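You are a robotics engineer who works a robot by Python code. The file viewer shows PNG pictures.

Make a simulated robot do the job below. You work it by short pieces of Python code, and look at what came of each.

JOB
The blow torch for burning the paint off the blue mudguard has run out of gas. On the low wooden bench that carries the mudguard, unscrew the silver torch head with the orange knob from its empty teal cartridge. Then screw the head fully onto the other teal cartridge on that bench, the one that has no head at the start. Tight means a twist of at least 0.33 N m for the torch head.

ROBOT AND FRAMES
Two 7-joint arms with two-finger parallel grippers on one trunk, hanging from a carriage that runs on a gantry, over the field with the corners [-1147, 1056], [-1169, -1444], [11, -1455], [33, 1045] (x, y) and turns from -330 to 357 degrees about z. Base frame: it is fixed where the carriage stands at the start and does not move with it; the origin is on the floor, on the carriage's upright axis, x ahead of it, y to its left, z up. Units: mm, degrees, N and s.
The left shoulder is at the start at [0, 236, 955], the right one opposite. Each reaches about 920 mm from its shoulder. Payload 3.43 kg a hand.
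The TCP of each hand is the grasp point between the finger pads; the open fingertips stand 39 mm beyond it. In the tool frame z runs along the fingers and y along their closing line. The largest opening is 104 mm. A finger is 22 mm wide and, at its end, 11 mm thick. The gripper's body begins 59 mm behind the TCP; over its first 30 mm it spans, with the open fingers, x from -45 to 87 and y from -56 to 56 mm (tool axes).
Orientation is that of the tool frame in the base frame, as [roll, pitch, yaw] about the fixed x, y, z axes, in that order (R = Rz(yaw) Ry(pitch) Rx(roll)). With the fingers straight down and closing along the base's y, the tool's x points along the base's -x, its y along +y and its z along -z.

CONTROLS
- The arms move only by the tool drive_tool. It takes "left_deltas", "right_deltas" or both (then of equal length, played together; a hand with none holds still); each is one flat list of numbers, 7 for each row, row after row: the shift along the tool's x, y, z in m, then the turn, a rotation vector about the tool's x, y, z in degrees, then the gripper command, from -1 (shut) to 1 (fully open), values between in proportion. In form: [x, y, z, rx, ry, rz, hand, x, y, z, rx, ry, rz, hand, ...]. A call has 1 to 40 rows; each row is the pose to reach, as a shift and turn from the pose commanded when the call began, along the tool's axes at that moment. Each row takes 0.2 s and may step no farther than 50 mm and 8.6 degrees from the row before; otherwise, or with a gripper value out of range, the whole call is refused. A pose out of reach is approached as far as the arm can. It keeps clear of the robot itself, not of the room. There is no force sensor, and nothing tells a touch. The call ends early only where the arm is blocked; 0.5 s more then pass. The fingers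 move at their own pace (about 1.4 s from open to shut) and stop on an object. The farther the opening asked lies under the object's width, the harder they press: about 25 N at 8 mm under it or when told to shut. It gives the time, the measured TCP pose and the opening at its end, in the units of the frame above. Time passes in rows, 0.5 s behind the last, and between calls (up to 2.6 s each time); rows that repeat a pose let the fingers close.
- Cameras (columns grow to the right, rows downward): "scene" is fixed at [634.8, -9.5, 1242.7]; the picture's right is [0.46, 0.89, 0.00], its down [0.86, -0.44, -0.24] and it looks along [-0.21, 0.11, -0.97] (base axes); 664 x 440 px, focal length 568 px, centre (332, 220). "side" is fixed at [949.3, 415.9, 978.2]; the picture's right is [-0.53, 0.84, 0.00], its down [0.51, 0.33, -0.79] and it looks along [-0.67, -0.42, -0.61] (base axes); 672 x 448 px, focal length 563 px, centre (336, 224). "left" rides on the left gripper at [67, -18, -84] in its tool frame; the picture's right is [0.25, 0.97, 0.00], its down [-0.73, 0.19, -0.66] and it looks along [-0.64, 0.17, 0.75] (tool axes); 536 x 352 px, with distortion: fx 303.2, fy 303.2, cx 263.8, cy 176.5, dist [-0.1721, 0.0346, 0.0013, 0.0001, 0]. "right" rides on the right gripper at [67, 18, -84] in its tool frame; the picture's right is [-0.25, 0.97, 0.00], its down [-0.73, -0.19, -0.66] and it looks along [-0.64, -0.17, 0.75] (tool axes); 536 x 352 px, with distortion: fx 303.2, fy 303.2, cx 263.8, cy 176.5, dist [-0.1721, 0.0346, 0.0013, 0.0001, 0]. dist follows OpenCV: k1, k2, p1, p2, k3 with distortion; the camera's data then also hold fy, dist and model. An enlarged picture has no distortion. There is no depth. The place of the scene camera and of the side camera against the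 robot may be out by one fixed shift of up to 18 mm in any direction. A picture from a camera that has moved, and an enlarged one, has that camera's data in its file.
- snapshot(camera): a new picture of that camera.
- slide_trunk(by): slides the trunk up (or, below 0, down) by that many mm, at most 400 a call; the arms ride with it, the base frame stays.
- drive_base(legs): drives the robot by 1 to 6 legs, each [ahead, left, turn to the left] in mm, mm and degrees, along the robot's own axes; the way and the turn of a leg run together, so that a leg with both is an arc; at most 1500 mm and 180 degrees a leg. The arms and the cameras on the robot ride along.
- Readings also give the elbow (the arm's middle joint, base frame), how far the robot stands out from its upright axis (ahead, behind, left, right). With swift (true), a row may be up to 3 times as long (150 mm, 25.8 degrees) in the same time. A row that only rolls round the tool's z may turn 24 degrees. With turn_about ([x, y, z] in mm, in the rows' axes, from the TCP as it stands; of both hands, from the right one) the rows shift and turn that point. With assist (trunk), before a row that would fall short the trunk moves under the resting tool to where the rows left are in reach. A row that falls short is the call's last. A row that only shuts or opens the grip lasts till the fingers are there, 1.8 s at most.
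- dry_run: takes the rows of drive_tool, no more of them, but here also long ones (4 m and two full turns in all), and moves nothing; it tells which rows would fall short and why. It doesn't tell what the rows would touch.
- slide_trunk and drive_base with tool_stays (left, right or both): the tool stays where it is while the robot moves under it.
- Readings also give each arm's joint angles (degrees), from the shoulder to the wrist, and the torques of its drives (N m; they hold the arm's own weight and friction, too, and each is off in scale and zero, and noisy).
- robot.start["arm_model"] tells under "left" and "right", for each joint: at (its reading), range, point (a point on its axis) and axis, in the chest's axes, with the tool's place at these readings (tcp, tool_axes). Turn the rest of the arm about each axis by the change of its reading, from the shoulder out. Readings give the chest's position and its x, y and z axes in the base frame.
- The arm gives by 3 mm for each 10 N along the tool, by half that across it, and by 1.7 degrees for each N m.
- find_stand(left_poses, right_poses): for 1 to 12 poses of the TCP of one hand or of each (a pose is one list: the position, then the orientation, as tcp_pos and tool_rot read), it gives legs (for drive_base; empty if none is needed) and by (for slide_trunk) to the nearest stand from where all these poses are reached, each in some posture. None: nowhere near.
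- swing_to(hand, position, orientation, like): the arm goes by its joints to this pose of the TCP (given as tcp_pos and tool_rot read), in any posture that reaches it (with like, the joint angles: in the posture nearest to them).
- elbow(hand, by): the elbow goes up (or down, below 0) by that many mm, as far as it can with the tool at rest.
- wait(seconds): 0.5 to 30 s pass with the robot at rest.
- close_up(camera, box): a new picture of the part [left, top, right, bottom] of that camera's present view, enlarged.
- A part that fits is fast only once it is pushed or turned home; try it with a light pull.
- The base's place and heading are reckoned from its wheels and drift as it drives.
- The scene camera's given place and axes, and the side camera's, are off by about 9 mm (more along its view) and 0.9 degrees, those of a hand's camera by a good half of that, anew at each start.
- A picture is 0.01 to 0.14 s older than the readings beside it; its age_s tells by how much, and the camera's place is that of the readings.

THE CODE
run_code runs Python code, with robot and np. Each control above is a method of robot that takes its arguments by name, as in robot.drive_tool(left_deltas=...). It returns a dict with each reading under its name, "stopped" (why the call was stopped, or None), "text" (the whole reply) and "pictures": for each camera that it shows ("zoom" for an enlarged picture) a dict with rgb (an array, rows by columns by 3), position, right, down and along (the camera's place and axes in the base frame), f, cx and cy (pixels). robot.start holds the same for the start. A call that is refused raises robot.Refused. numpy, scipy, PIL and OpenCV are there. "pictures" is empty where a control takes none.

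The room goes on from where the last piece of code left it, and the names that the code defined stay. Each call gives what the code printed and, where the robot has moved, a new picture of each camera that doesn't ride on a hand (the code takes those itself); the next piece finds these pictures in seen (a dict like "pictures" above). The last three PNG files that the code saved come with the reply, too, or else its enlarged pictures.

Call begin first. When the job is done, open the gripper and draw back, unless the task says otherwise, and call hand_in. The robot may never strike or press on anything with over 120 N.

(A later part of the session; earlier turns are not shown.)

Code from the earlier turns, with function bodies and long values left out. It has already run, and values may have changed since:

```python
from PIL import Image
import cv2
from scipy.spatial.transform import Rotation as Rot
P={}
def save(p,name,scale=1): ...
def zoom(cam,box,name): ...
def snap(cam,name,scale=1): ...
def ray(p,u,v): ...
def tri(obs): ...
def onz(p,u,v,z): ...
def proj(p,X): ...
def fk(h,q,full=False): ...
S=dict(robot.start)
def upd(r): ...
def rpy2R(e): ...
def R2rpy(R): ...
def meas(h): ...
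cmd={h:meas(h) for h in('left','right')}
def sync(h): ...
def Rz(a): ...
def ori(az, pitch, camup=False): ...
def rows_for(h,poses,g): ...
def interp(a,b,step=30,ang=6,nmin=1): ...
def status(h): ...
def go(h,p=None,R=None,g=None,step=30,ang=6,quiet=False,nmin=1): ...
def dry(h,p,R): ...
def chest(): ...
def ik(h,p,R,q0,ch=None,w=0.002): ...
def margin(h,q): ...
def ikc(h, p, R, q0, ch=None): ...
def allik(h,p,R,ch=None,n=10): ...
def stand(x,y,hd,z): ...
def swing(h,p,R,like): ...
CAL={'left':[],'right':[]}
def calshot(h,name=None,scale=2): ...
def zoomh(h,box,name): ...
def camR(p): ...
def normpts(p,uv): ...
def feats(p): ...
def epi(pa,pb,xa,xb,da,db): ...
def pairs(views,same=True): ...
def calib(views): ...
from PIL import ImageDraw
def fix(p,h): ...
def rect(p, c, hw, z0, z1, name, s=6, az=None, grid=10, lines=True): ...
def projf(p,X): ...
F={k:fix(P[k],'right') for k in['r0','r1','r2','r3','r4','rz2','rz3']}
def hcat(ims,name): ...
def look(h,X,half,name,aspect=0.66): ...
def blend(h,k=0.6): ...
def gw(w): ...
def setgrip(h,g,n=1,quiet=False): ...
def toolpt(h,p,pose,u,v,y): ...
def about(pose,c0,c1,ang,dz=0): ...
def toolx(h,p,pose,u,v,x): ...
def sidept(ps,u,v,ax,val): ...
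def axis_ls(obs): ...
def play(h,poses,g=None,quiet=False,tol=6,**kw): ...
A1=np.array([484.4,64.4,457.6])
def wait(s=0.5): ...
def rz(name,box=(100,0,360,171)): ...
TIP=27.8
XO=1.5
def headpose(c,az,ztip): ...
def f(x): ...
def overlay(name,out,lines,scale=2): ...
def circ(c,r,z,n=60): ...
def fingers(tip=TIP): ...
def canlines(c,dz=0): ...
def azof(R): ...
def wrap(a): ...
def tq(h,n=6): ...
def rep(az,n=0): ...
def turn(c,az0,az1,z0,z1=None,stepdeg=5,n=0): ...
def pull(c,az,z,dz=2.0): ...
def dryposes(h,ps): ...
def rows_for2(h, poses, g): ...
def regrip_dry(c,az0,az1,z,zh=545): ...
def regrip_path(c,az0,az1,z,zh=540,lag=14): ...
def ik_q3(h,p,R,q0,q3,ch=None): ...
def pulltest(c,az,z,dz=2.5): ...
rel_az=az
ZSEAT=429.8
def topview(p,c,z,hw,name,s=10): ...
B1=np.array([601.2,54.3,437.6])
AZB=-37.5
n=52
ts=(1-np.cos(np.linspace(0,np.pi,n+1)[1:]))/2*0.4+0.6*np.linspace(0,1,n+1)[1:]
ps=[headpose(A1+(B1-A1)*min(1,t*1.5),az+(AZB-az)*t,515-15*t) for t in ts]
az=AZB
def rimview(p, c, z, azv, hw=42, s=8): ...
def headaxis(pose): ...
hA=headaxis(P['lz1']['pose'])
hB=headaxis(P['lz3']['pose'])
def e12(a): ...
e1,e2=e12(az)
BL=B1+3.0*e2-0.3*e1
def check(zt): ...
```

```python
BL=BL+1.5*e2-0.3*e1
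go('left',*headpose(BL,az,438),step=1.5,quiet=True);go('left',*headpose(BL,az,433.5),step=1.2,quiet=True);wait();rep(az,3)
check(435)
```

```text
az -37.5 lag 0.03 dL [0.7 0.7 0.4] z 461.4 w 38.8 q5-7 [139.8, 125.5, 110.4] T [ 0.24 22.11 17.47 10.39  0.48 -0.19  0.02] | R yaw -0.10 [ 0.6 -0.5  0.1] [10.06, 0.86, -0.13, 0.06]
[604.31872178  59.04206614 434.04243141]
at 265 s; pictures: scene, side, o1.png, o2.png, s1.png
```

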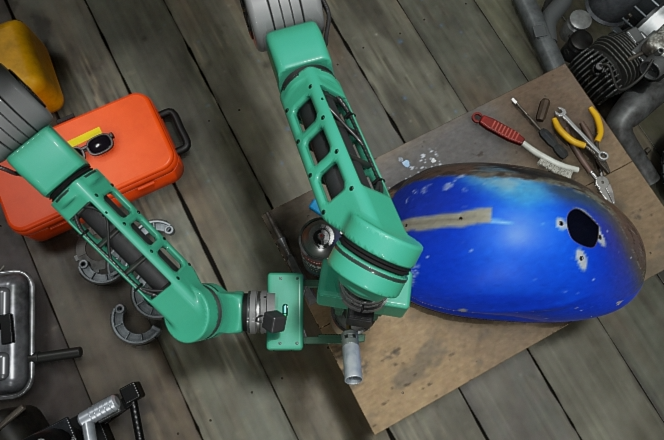

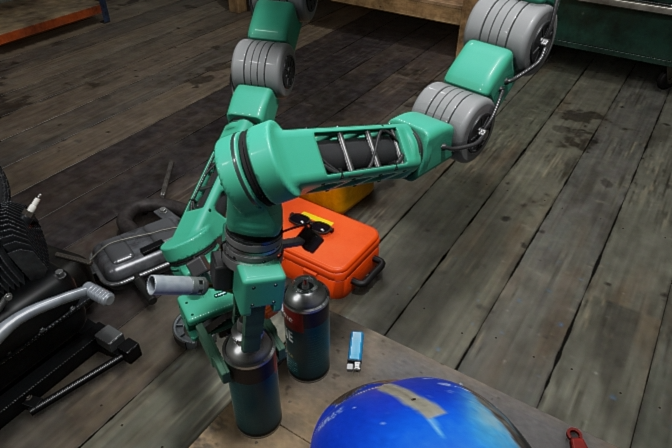

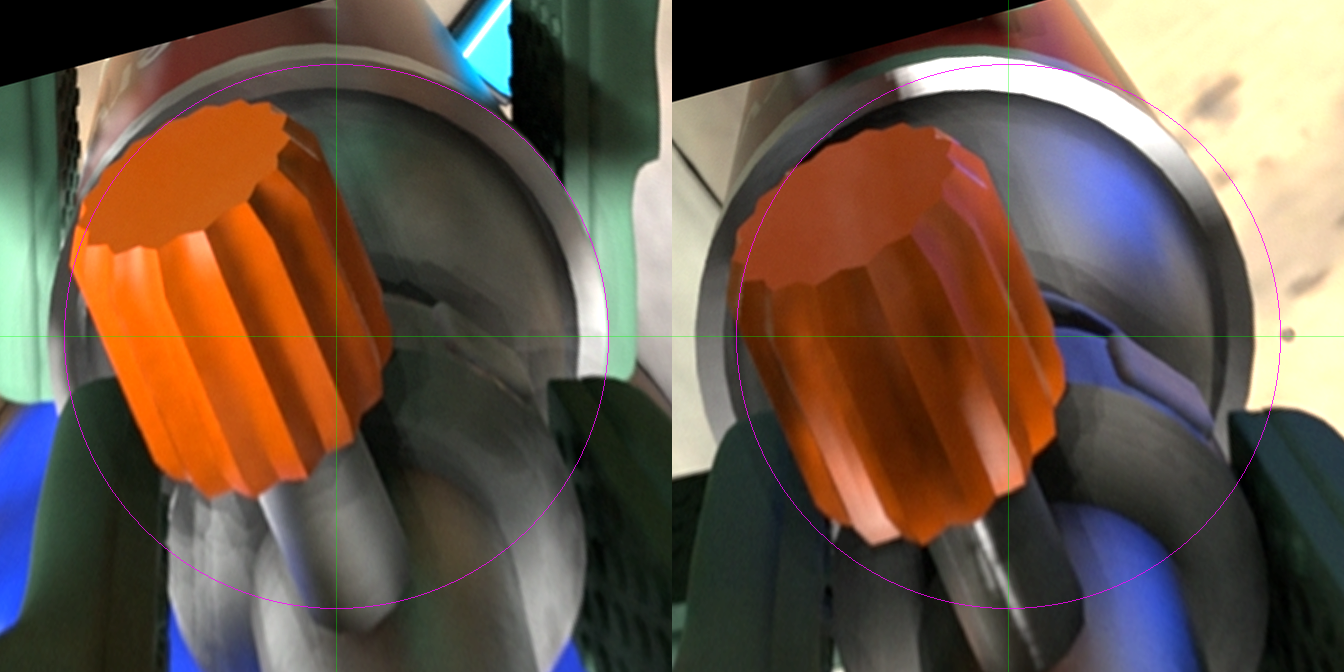

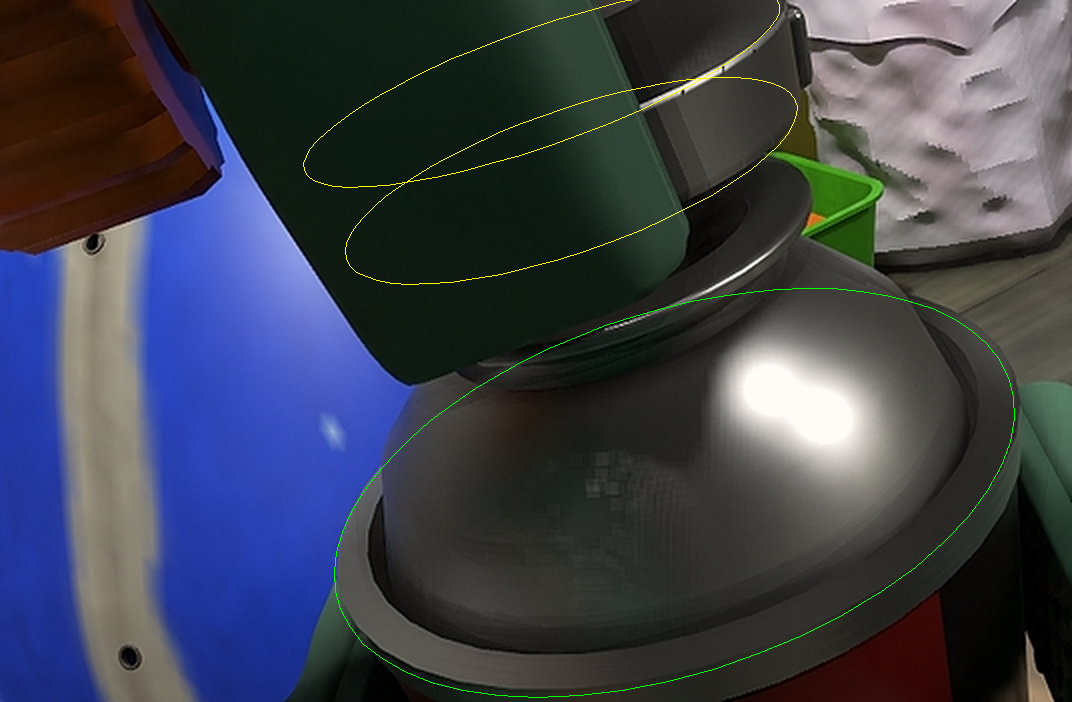

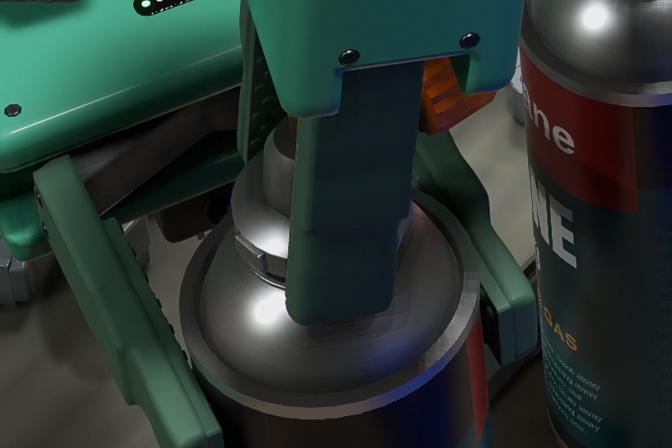

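```python
def inhand(p):
    pp,R=p['pose'];return (R.T@(p['position']-pp)).round(1),Rot.from_matrix(R.T@camR(p)).as_rotvec(degrees=True).round(2)
print(inhand(P['lz1']),inhand(P['lz3']),inhand(P['lz2']))
ms=[(m[1].T@(p['position']-m[0]),m[1].T@camR(p)) for p,m in CAL['left']]
tM=np.mean([a for a,b in ms],0);RM=Rot.from_matrix([b for a,b in ms]).mean().as_matrix();print(tM,np.std([a for a,b in ms],0))
def ideal(p,ztip):
    # the picture as if the hand stood exactly at headpose((0,0),0,ztip)
    pp,R=headpose([0,0],0,ztip);q=dict(p);q['position']=pp+R@tM;q['right'],q['down'],q['along']=(R@RM).T;return fix(q,'left')
def cmp(zt,name='lz3'):
    hcat([rimview(ideal(P['lz1'],428.8),[0,0],409,0),rimview(ideal(P[name],zt),[0,0],409,0)],'o1')
cmp(434)
```

```text
(array([ 67.1, -17.8, -82.2]), array([-34.8 , -27.04,  71.84])) (array([ 67. , -19.7, -82.4]), array([-34.9 , -26.8 ,  71.71])) (array([ 65.7, -17.2, -82.7]), array([-34.71, -26.83,  72.07]))
[ 67.40113001 -17.22489679 -82.21343868] [0.71704403 0.68747988 0.94744811]
at 265 s; pictures: o1.png
```

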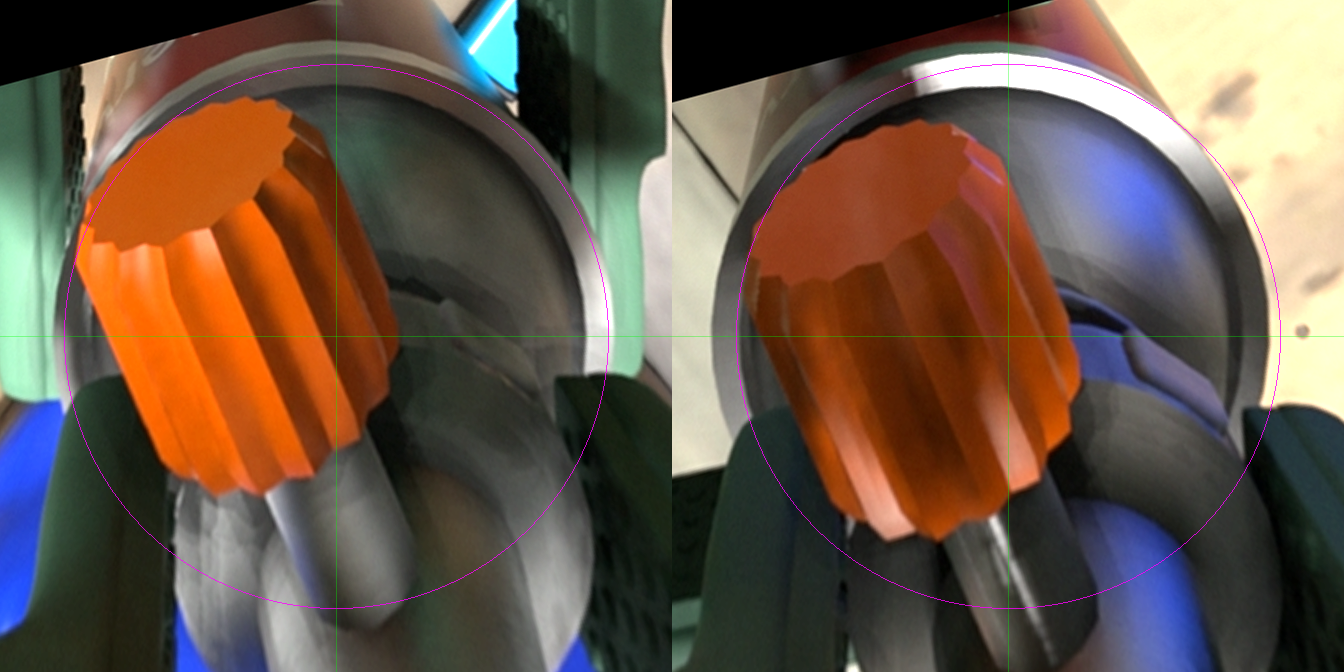

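```python
BL=BL-1.8*e2
go('left',*headpose(BL,az,433.5),step=1,quiet=True);go('left',*headpose(BL,az,431.5),step=1,quiet=True);wait();rep(az,3)
zoomh('left',[170,20,370,200],'lz3');cmp(432);rz('b5');zoom('side',[205,295,295,375],'s1')
```

```text
az -37.5 lag 0.03 dL [ 1.7 -0.3  2. ] z 461.0 w 38.8 q5-7 [139.9, 125.2, 110.6] T [ 0.13 21.93 17.41 10.46  0.5  -0.18  0.02] | R yaw 0.10 [ 0.6 -0.4  0.2] [10.27, 0.8, -0.14, 0.1]
at 268 s; pictures: scene, side, o1.png, b5.png, s1.png
```

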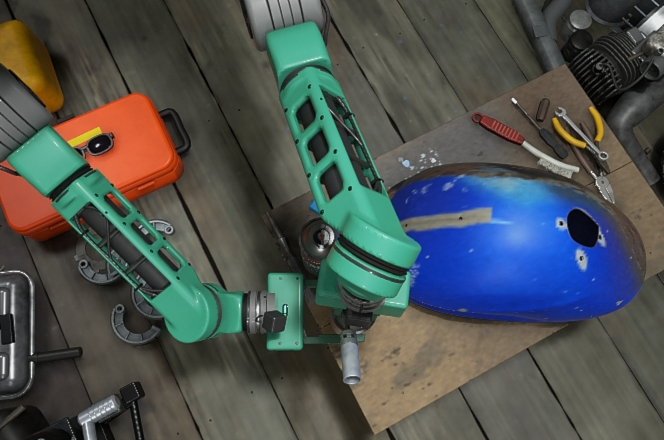

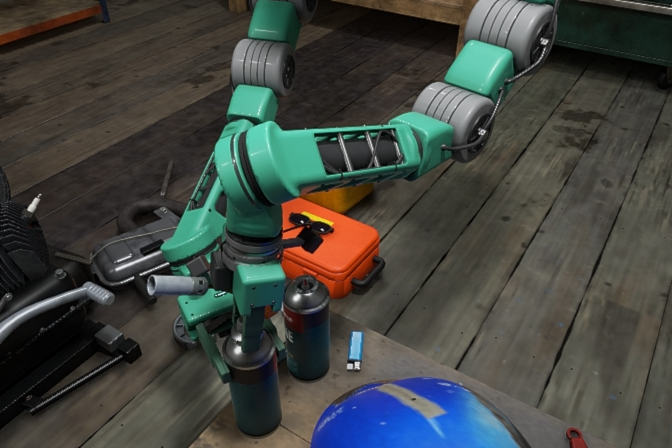

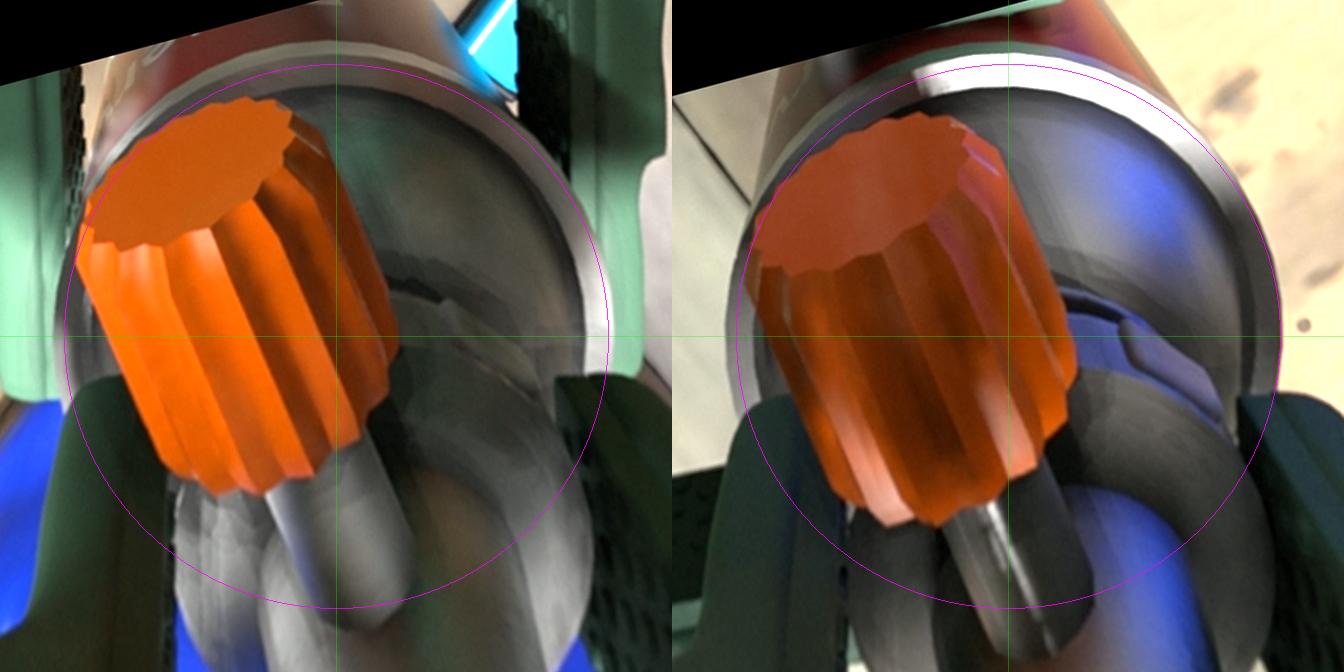

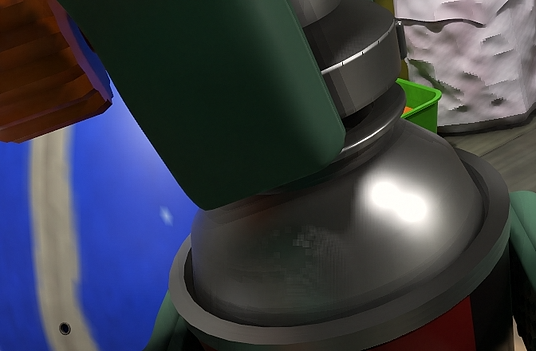

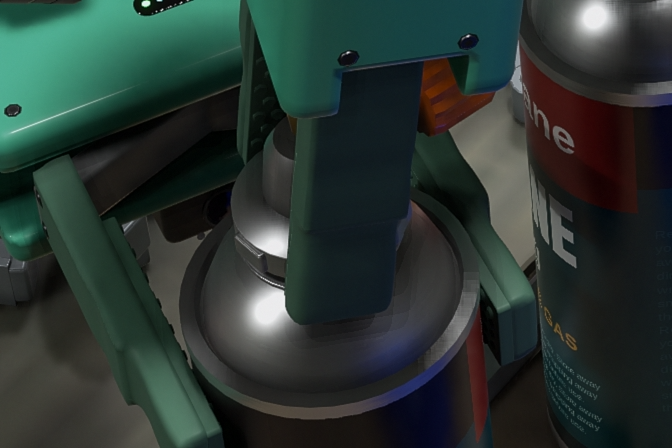

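```python
zc=431.5;ims=[]
for i in range(6):
    zc-=1.3
    play('left',[headpose(BL,az,zc)],quiet=True);T=tq('left',3);print(round(zc,1),end=' ');rep(az)
    print('    mean',T.round(2));rz('b5');ims.append(Image.open('b5.png').copy())
    if T[3]<9.2: break
hcat(ims[-3:],'o2');zoomh('left',[170,20,370,200],'lz3');cmp(428.8);zoom('side',[205,295,295,375],'s1')
```

```text
430.2 az -37.5 lag 0.03 dL [ 0.3 -0.9  1. ] z 458.7 w 38.8 q5-7 [140.0, 125.0, 110.8] T [ 0.28 21.9  17.32 10.15  0.47 -0.18  0.02] | R yaw 0.10 [ 0.6 -0.5  0.1] [10.06, 0.81, -0.13, 0.07]
    mean [ 0.37 22.02 17.25 10.4   0.47 -0.18  0.01]
428.9 az -37.5 lag 0.02 dL [ 1.3 -1.3  1.8] z 458.2 w 38.8 q5-7 [140.3, 124.7, 110.9] T [ 0.52 22.39 17.25 10.45  0.31 -0.29  0.02] | R yaw 0.10 [ 0.6 -0.5  0.1] [9.77, 0.86, -0.23, 0.01]
    mean [ 0.57 22.21 17.41 10.4   0.38 -0.31  0.02]
427.6 az -37.5 lag 0.10 dL [ 1.2 -0.8  2.4] z 457.5 w 38.8 q5-7 [140.5, 124.5, 111.0] T [ 0.89 21.13 16.6   9.65 -0.05 -0.37 -0.02] | R yaw -0.00 [ 0.8 -0.3  0.2] [9.91, 0.68, -0.12, 0.08]
    mean [ 0.84 21.17 16.46  9.86  0.06 -0.41  0.01]
426.3 az -37.5 lag 0.08 dL [ 1.6 -0.7  3.7] z 457.5 w 38.8 q5-7 [140.6, 124.4, 111.0] T [ 0.58 19.45 15.31  8.81 -0.02 -0.6   0.07] | R yaw -0.00 [ 1.1 -0.2  0.2] [9.9, 0.55, -0.06, -0.02]
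    mean [ 0.73 19.46 15.3   8.98  0.   -0.59  0.04]
at 277 s; pictures: scene, side, lz3.png, o1.png, s1.png
```

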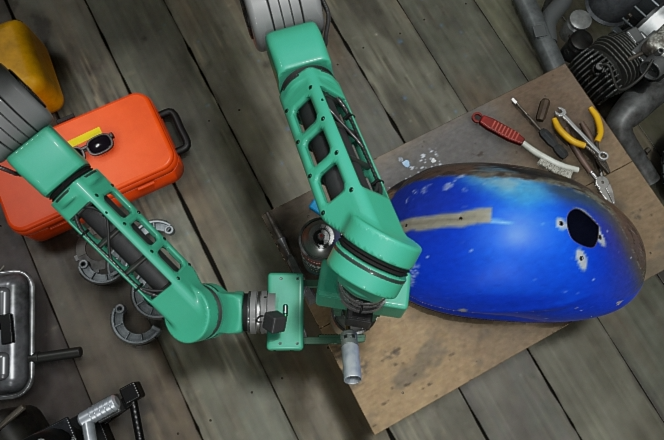

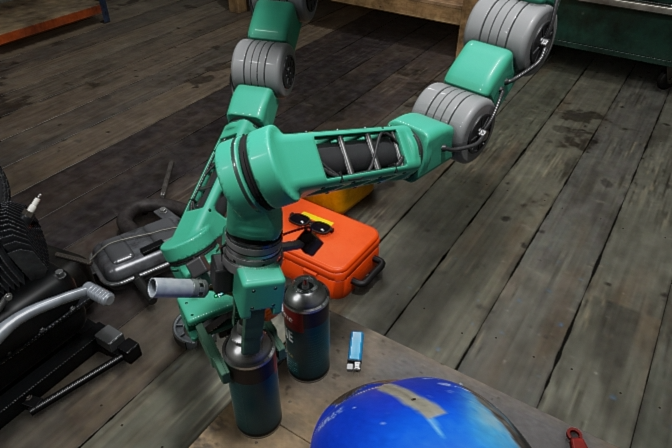

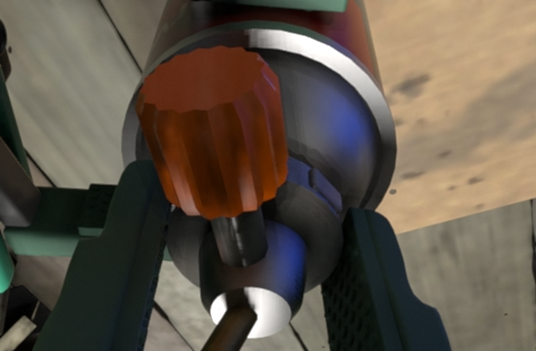

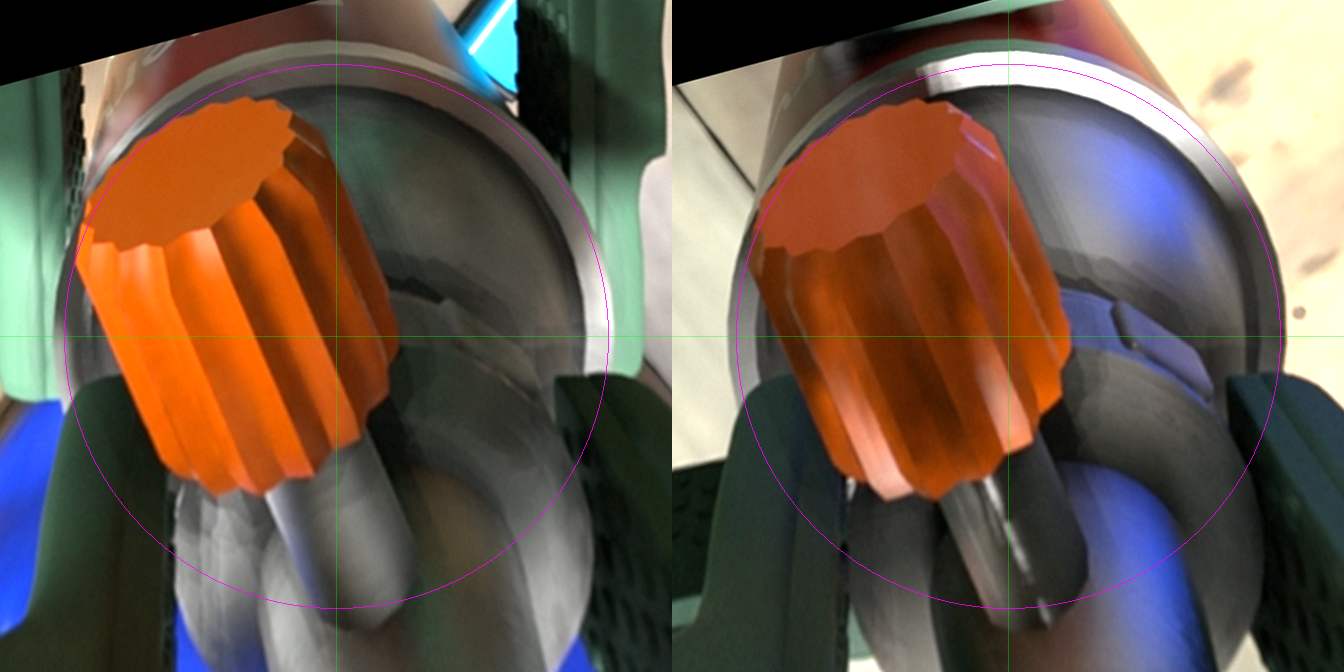

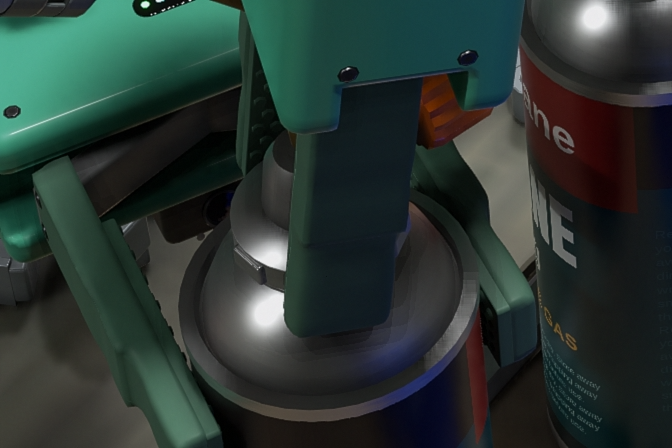

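```python
rep(az,4)
for i in range(6):
    turn(BL,az,az-10,zc,stepdeg=2.5,n=3);az-=10
    if S['left_joint torques'][6]<-0.3: break
zoomh('left',[170,20,370,200],'lz3');rz('b5');zoom('side',[180,270,320,390],'s1')
```

```text
az -37.5 lag 0.08 dL [ 1.6 -0.7  3.7] z 457.5 w 38.8 q5-7 [140.6, 124.4, 111.1] T [ 1.08 19.88 15.3   8.87  0.17 -0.58  0.  ] | R yaw -0.00 [ 1.1 -0.2  0.2] [9.8, 0.66, -0.35, 0.0]
az -47.5 lag 0.18 dL [0.3 1.1 2.1] z 455.9 w 38.8 q5-7 [141.9, 125.0, 100.5] T [ 1.   19.39 15.01  8.54 -0.02 -0.61  0.05] | R yaw -0.00 [ 1.1 -0.1  0.3] [9.93, 0.59, -0.04, -0.01]
az -57.5 lag 0.38 dL [-0.1  0.8  2. ] z 455.8 w 38.8 q5-7 [142.7, 125.8, 89.9] T [ 0.9  20.24 15.59  8.94  0.2  -0.52  0.02] | R yaw -0.00 [ 1.  -0.2  0.2] [10.24, 0.91, -0.36, 0.01]
az -67.5 lag -0.02 dL [-0.3  0.7  2. ] z 455.8 w 38.8 q5-7 [142.8, 127.1, 78.8] T [ 0.72 20.62 15.99  9.4   0.39 -0.46  0.03] | R yaw -0.10 [ 1.  -0.2  0.2] [10.32, 0.89, -0.25, 0.02]
az -77.5 lag 0.27 dL [ 0.9 -1.9  3.1] z 456.9 w 38.8 q5-7 [142.9, 128.2, 68.3] T [ 0.82 20.65 15.7   9.04  0.37 -0.46  0.01] | R yaw -0.00 [ 1.  -0.2  0.2] [10.4, 0.86, -0.29, 0.04]
az -87.5 lag 0.17 dL [ 0.7 -0.1  2.4] z 456.2 w 38.8 q5-7 [142.7, 129.5, 57.3] T [ 0.85 21.39 16.    8.99  0.22 -0.51 -0.01] | R yaw -0.10 [ 1.2 -0.2  0.2] [9.95, 0.84, -0.44, -0.02]
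az -97.5 lag 0.37 dL [0.7 0.1 2.4] z 456.2 w 38.8 q5-7 [142.1, 130.7, 46.5] T [ 1.36 21.66 16.2   8.92 -0.1  -0.67 -0.04] | R yaw -0.10 [-0.8  0.7  0.4] [9.75, 0.57, -0.42, 0.05]
at 294 s; pictures: scene, side, lz3.png, b5.png, s1.png
```

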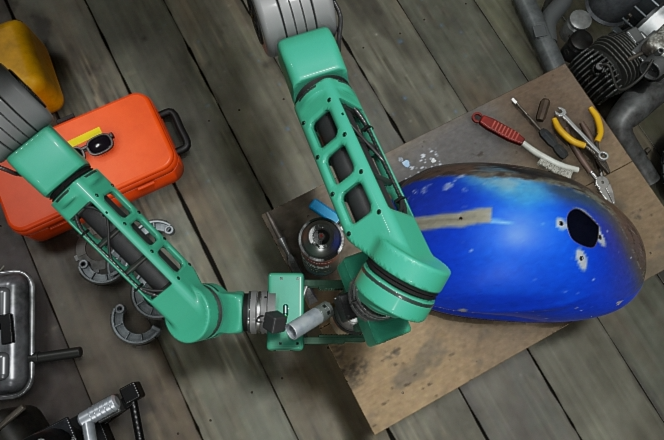

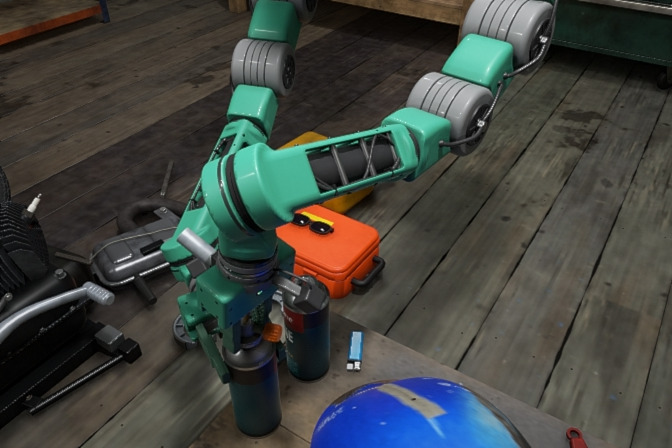

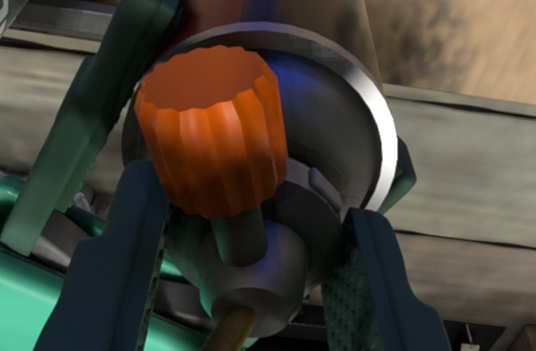

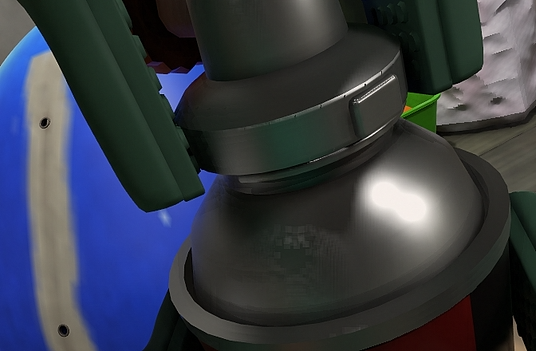

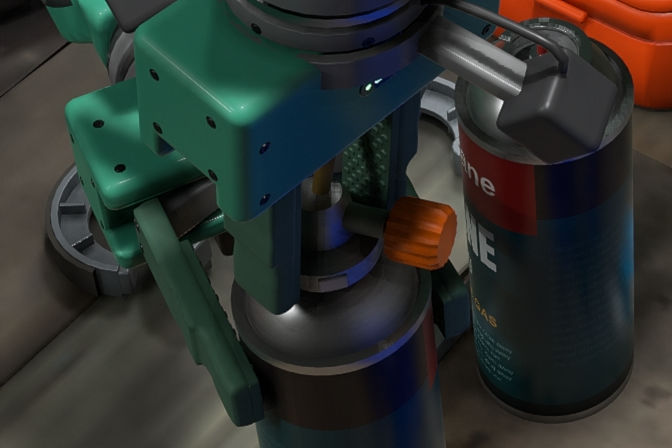

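```python
def t7(n=4): return tq('left',n)[6]
for i in range(12):
    turn(BL,az,az-5,zc,stepdeg=1.7,n=0);az-=5;t=t7();print('     T7 %.3f'%t)
    if t<-0.30: break
zoomh('left',[170,20,370,200],'lz3');rz('b5');snap('right','r11',2)
```

```text
az -102.5 lag 0.05 dL [ 1.  -0.2  2.1] z 455.9 w 38.8 q5-7 [141.7, 131.4, 40.9] T [ 1.2  21.31 16.57  9.24 -0.14 -0.75  0.  ] | R yaw -0.10 [-0.6  1.1  0.5] [9.48, 0.74, -0.46, -0.07]
     T7 -0.027
az -107.5 lag 0.08 dL [ 0.7 -0.2  2. ] z 455.8 w 38.8 q5-7 [141.2, 131.8, 35.6] T [ 1.47 22.29 15.98  9.2   0.16 -0.51 -0.13] | R yaw -0.20 [-0.7  1.1  0.4] [9.94, 0.63, -0.32, 0.01]
     T7 -0.083
az -112.5 lag 0.55 dL [ 0.6 -0.4  1.9] z 455.7 w 38.8 q5-7 [140.8, 132.3, 30.6] T [ 1.06 22.33 16.94  9.45  0.03 -0.63 -0.18] | R yaw -0.10 [-0.8  0.8  0.3] [9.75, 0.6, -0.81, 0.07]
     T7 -0.193
az -117.5 lag 0.48 dL [ 0.4 -0.3  1.8] z 455.6 w 38.8 q5-7 [140.4, 132.7, 25.4] T [ 1.11 22.61 16.19  8.86  0.12 -0.59 -0.17] | R yaw -0.20 [-0.9  0.7  0.3] [10.09, 0.47, -0.63, 0.08]
     T7 -0.198
az -122.5 lag 0.57 dL [0.3 0.1 1.6] z 455.4 w 38.8 q5-7 [139.7, 133.1, 20.3] T [ 0.37 23.33 17.3   9.35  0.29 -0.27 -0.13] | R yaw -0.10 [-1.2  0.6  0.2] [10.16, 0.74, -0.44, 0.03]
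     T7 -0.193
az -127.5 lag 0.08 dL [ 0.8 -0.2  1.9] z 455.7 w 38.8 q5-7 [139.1, 133.5, 14.6] T [ 0.4  23.01 16.7   9.29  0.47 -0.28 -0.32] | R yaw -0.30 [-1.1  0.4  0.3] [10.58, 0.67, -0.27, 0.03]
     T7 -0.270
az -132.5 lag 0.47 dL [ 0.7 -0.1  1.8] z 455.6 w 38.8 q5-7 [138.5, 133.8, 9.7] T [ 0.54 23.83 17.27  9.32  0.55 -0.19 -0.38] | R yaw -0.30 [-1.2  0.4  0.3] [10.55, 0.7, -0.2, 0.06]
     T7 -0.273
az -137.5 lag 0.38 dL [ 0.3 -0.1  1.8] z 455.6 w 38.8 q5-7 [137.9, 134.0, 4.5] T [-0.13 23.77 16.78  9.59  0.5  -0.46 -0.34] | R yaw -0.40 [-1.1  0.4  0.3] [10.09, 0.67, -0.35, 0.07]
     T7 -0.352
at 318 s; pictures: scene, side, lz3.png, b5.png, r11.png
```

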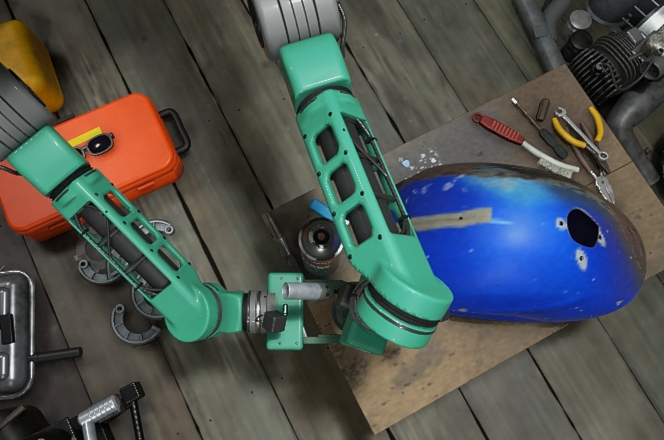

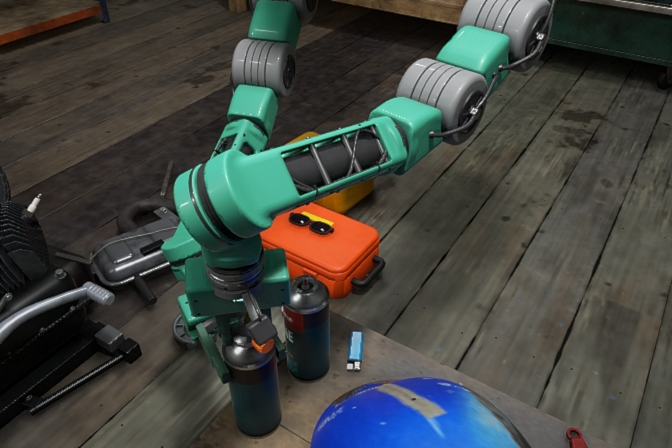

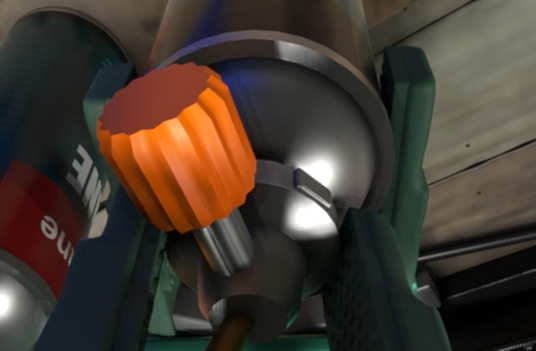

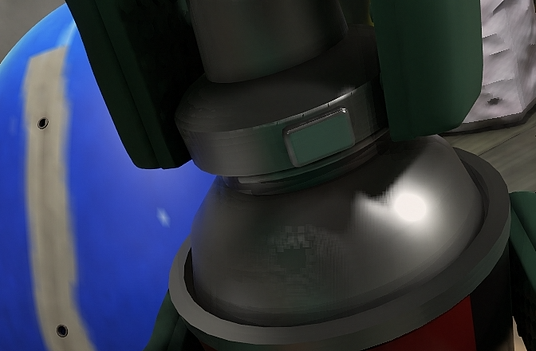

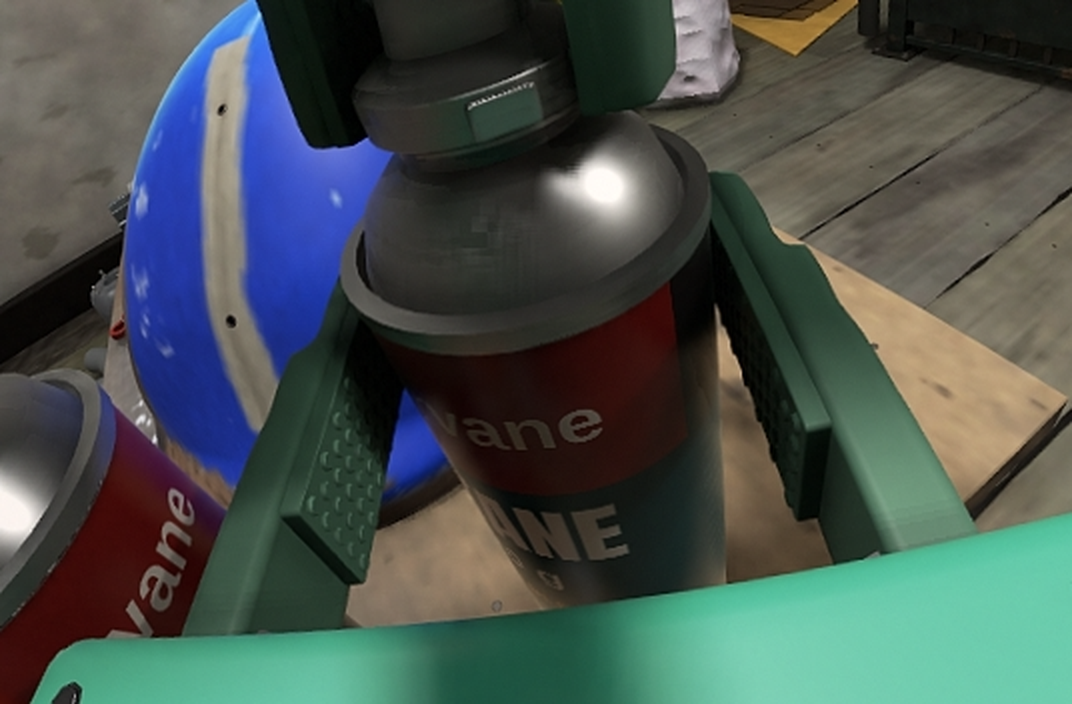

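```python
zoom('side',[225,305,300,375],'s1');zoom('scene',[305,275,405,350],'s2')
hcat([Image.open('s1.png'),Image.open('s2.png')],'o1')
for k,zt in(('lz1',428.8),('lz3',427.3)):
    im=rimview(ideal(P[k],zt),[0,0],449,0,hw=50,s=7);im.save(k+'_r.png')
hcat([Image.open('lz1_r.png'),Image.open('lz3_r.png')],'o2')
topview(F['b5'],B1,434.5,26,'o3')
```

```text
at 318 s; pictures: lz3_r.png, o2.png, o3.png
```

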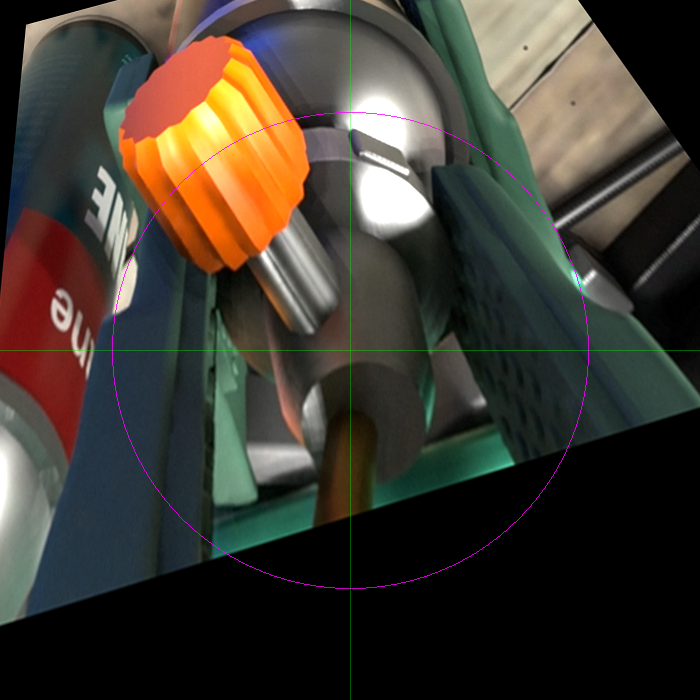

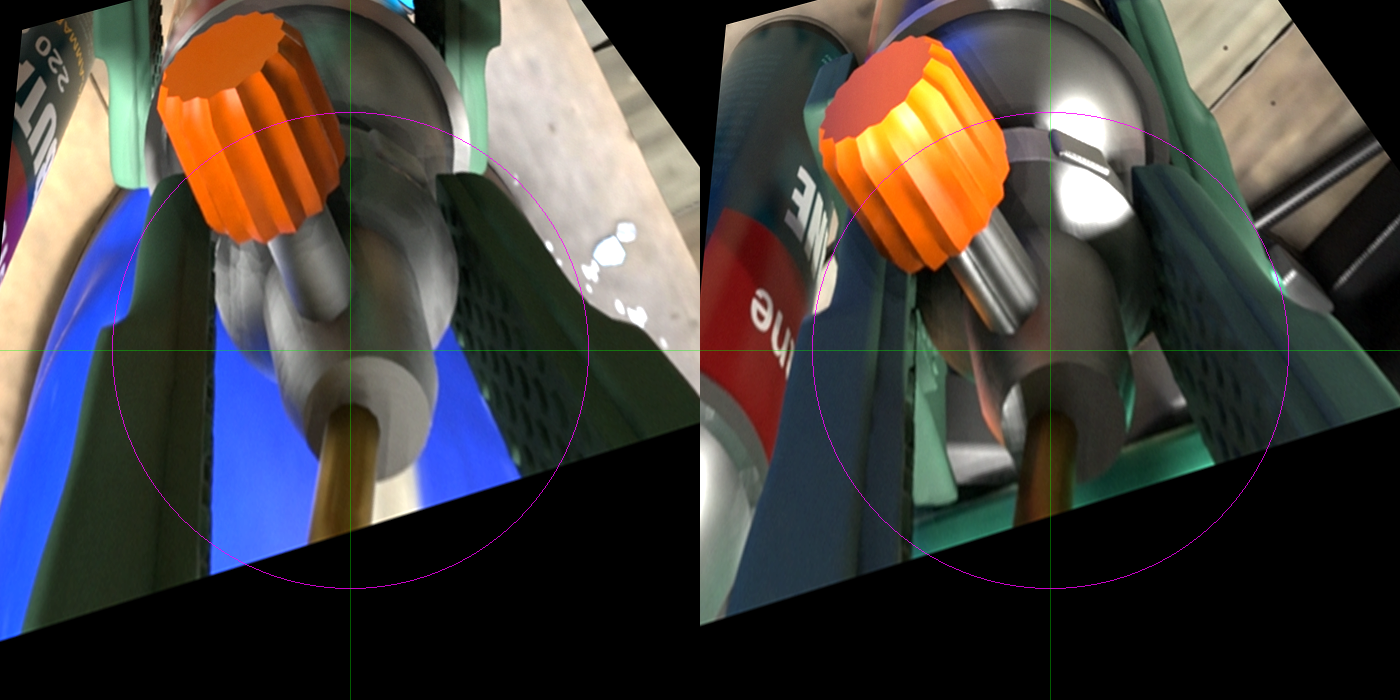

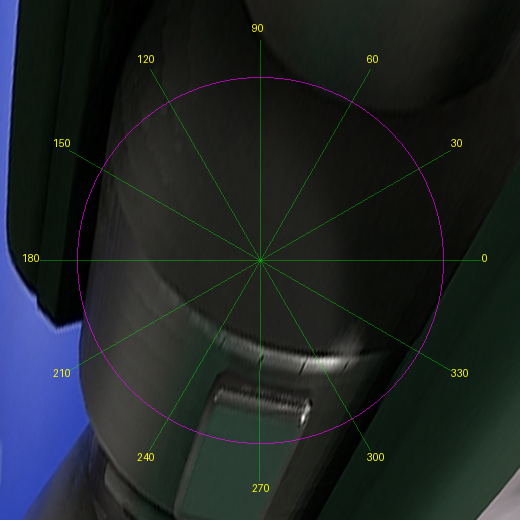

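View /workdir/runs/start0/o1.png

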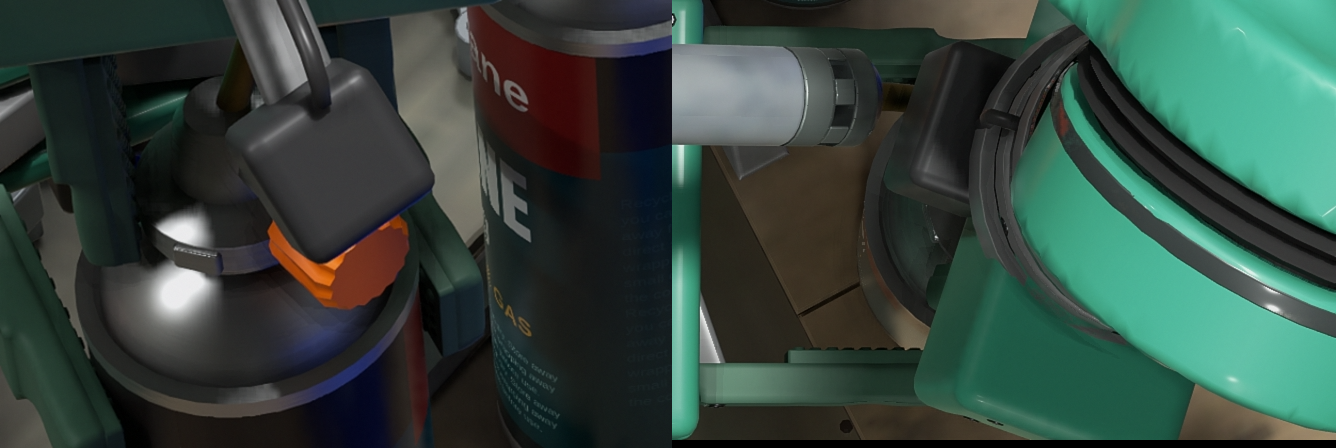

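```python
def lugaz(p,uv,c,r=20.7):
    o,d=ray(p,*uv);o2=o[:2]-c[:2];a=d[:2]@d[:2];b=o2@d[:2];t=(-b-np.sqrt(b*b-a*(o2@o2-r*r)))/a;X=o+t*d
    return round(np.degrees(np.arctan2(X[1]-c[1],X[0]-c[0]))%360,1),round(X[2],1)
print('lug now',lugaz(F['b5'],(289,133),B1),lugaz(F['b5'],(348,110),B1),' on A',lugaz(F['a4'],(229,137),A1),lugaz(F['a4'],(292,126),A1))
play('left',[headpose(BL,az+0.8,427.8)],quiet=True);az+=.8
setgrip('left',gw(52),2,True);print('zero',t7(8));rz('b6')
zc=428.6
turn(BL,az,-101,zc,stepdeg=4);az=-101;wait()
zoomh('left',[170,20,370,200],'lz3');rz('b7');zoom('side',[180,270,320,390],'s1');hcat([Image.open(k+'.png') for k in('b5','b6','b7')],'o1');save(P['lz3'],'lz3');zoom('side',[180,270,320,390],'s1')
```

```text
lug now (np.float64(252.5), np.float64(436.7)) (np.float64(277.6), np.float64(436.3))  on A (np.float64(228.1), np.float64(436.1)) (np.float64(253.3), np.float64(435.5))
zero 0.01375
az -101.0 lag -0.10 dL [0.4 0.2 0.8] z 456.9 w 51.9 q5-7 [141.7, 131.4, 42.1] T [-0.27 22.63 17.74 10.37  0.52  0.08  0.03] | R yaw 0.20 [ 0.  -0.1  1.6] [10.15, 0.95, -0.22, 0.06]
at 328 s; pictures: scene, side, o1.png, lz3.png, s1.png
```

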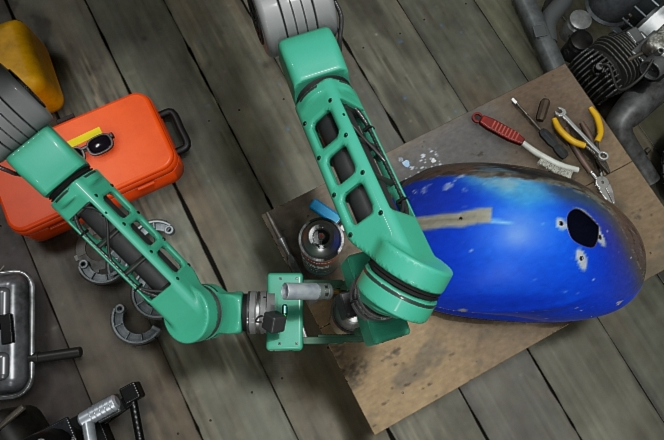

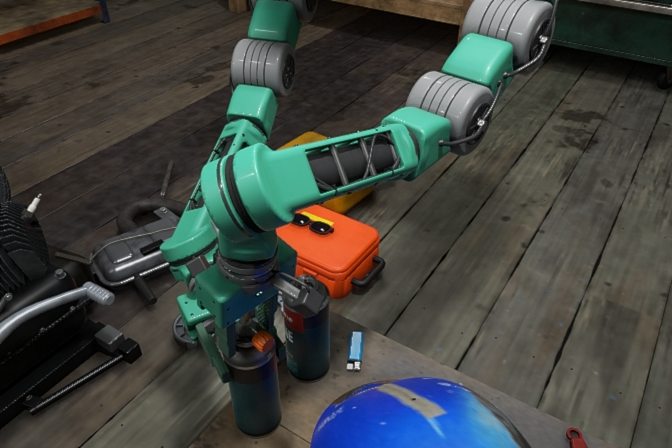

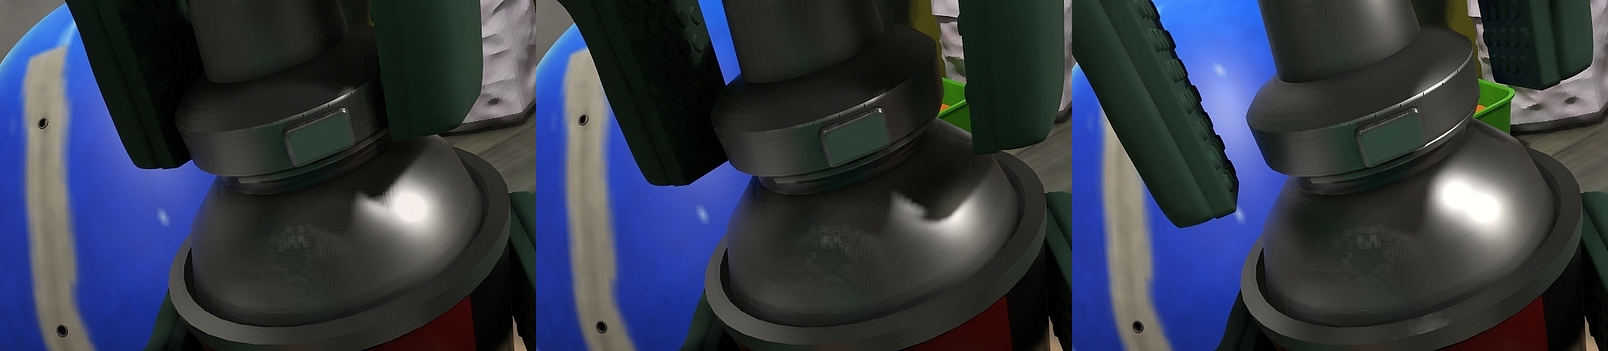

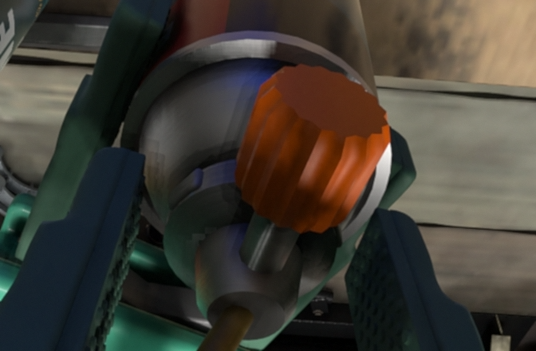

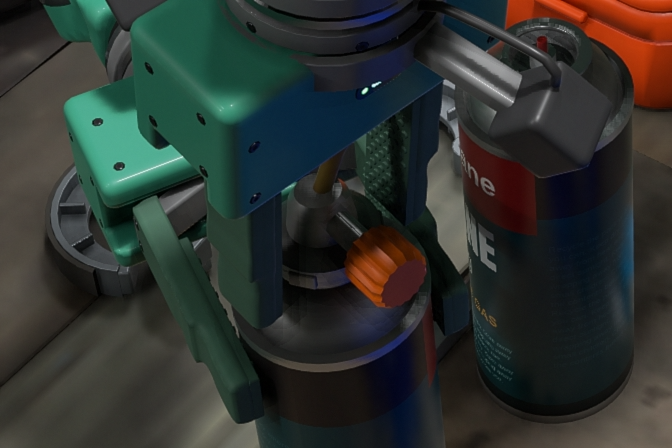

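```python
zc=429.8
go('left',*headpose(BL,az,zc),step=1,quiet=True)
setgrip('left',-1,6,True);rep(az,6)
LUG=(215,30,345,115)
def lugshot(name): return rz(name,LUG)
lugshot('g0');zoomh('left',[170,20,370,200],'lz4')
ims=[Image.open('g0.png').copy()]
for i in range(6):
    turn(BL,az,az-1.5,zc,stepdeg=1.5,n=0);az-=1.5;t=t7(5);print('     T7 %.3f'%t)
    lugshot('g1')
    if i%2: ims.append(Image.open('g1.png').copy())
    if t<-0.5: break
zoomh('left',[170,20,370,200],'lz5');hcat([ims[0],Image.open('g1.png')],'o1');hcat([Image.open('lz4.png'),Image.open('lz5.png')],'o2');rz('b7')
```

```text
az -101.0 lag -0.22 dL [-0.1  1.1 -0.2] z 457.1 w 39.1 q5-7 [141.6, 131.5, 41.9] T [ 0.49 23.09 17.56 10.24  0.54 -0.06  0.05] | R yaw 0.20 [0.1 0.1 1.6] [10.18, 0.95, -0.19, 0.03]
az -102.5 lag 0.58 dL [-0.3  1.3 -0.2] z 457.1 w 39.1 q5-7 [141.4, 131.6, 41.2] T [-0.44 22.4  17.54 10.06  0.47 -0.05 -0.35] | R yaw -0.30 [0.  0.4 1.6] [10.14, 0.82, -0.16, 0.01]
     T7 -0.306
az -104.0 lag 0.60 dL [-0.3  1.4 -0.3] z 457.0 w 39.1 q5-7 [141.2, 131.7, 39.7] T [-0.16 22.88 17.36  9.43  0.72  0.13 -0.41] | R yaw -0.40 [0.  0.2 1.5] [10.46, 0.69, -0.05, 0.04]
     T7 -0.352
az -105.5 lag 0.82 dL [-0.1  1.3 -0.3] z 457.0 w 39.1 q5-7 [141.1, 131.8, 38.3] T [-0.77 21.81 17.36  9.99  0.55  0.01 -0.4 ] | R yaw -0.50 [0.  0.3 1.6] [10.22, 0.87, -0.24, 0.06]
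     T7 -0.402
az -107.0 lag 0.60 dL [-0.4  0.8 -0.3] z 457.0 w 39.1 q5-7 [140.9, 132.0, 36.6] T [-1.2  22.88 17.1   9.15  0.81  0.31 -0.34] | R yaw -0.30 [-0.1  0.1  1.5] [10.18, 0.79, -0.15, 0.11]
     T7 -0.344
az -108.5 lag 0.68 dL [ 0.4 -1.8  0.7] z 458.0 w 39.1 q5-7 [140.7, 132.1, 35.1] T [ 0.07 22.97 17.84 10.22  0.91 -0.12 -0.33] | R yaw -0.40 [0.3 0.  1.6] [10.61, 0.82, -0.27, -0.04]
     T7 -0.332
az -110.0 lag 0.80 dL [ 0.4 -1.4  0.7] z 458.0 w 39.1 q5-7 [140.7, 132.2, 33.5] T [-0.2  23.46 17.74  9.94  0.57 -0.06 -0.33] | R yaw -0.40 [0.2 0.2 1.6] [10.1, 0.63, -0.31, 0.06]
     T7 -0.314
at 352 s; pictures: scene, side, o1.png, o2.png, b7.png
```

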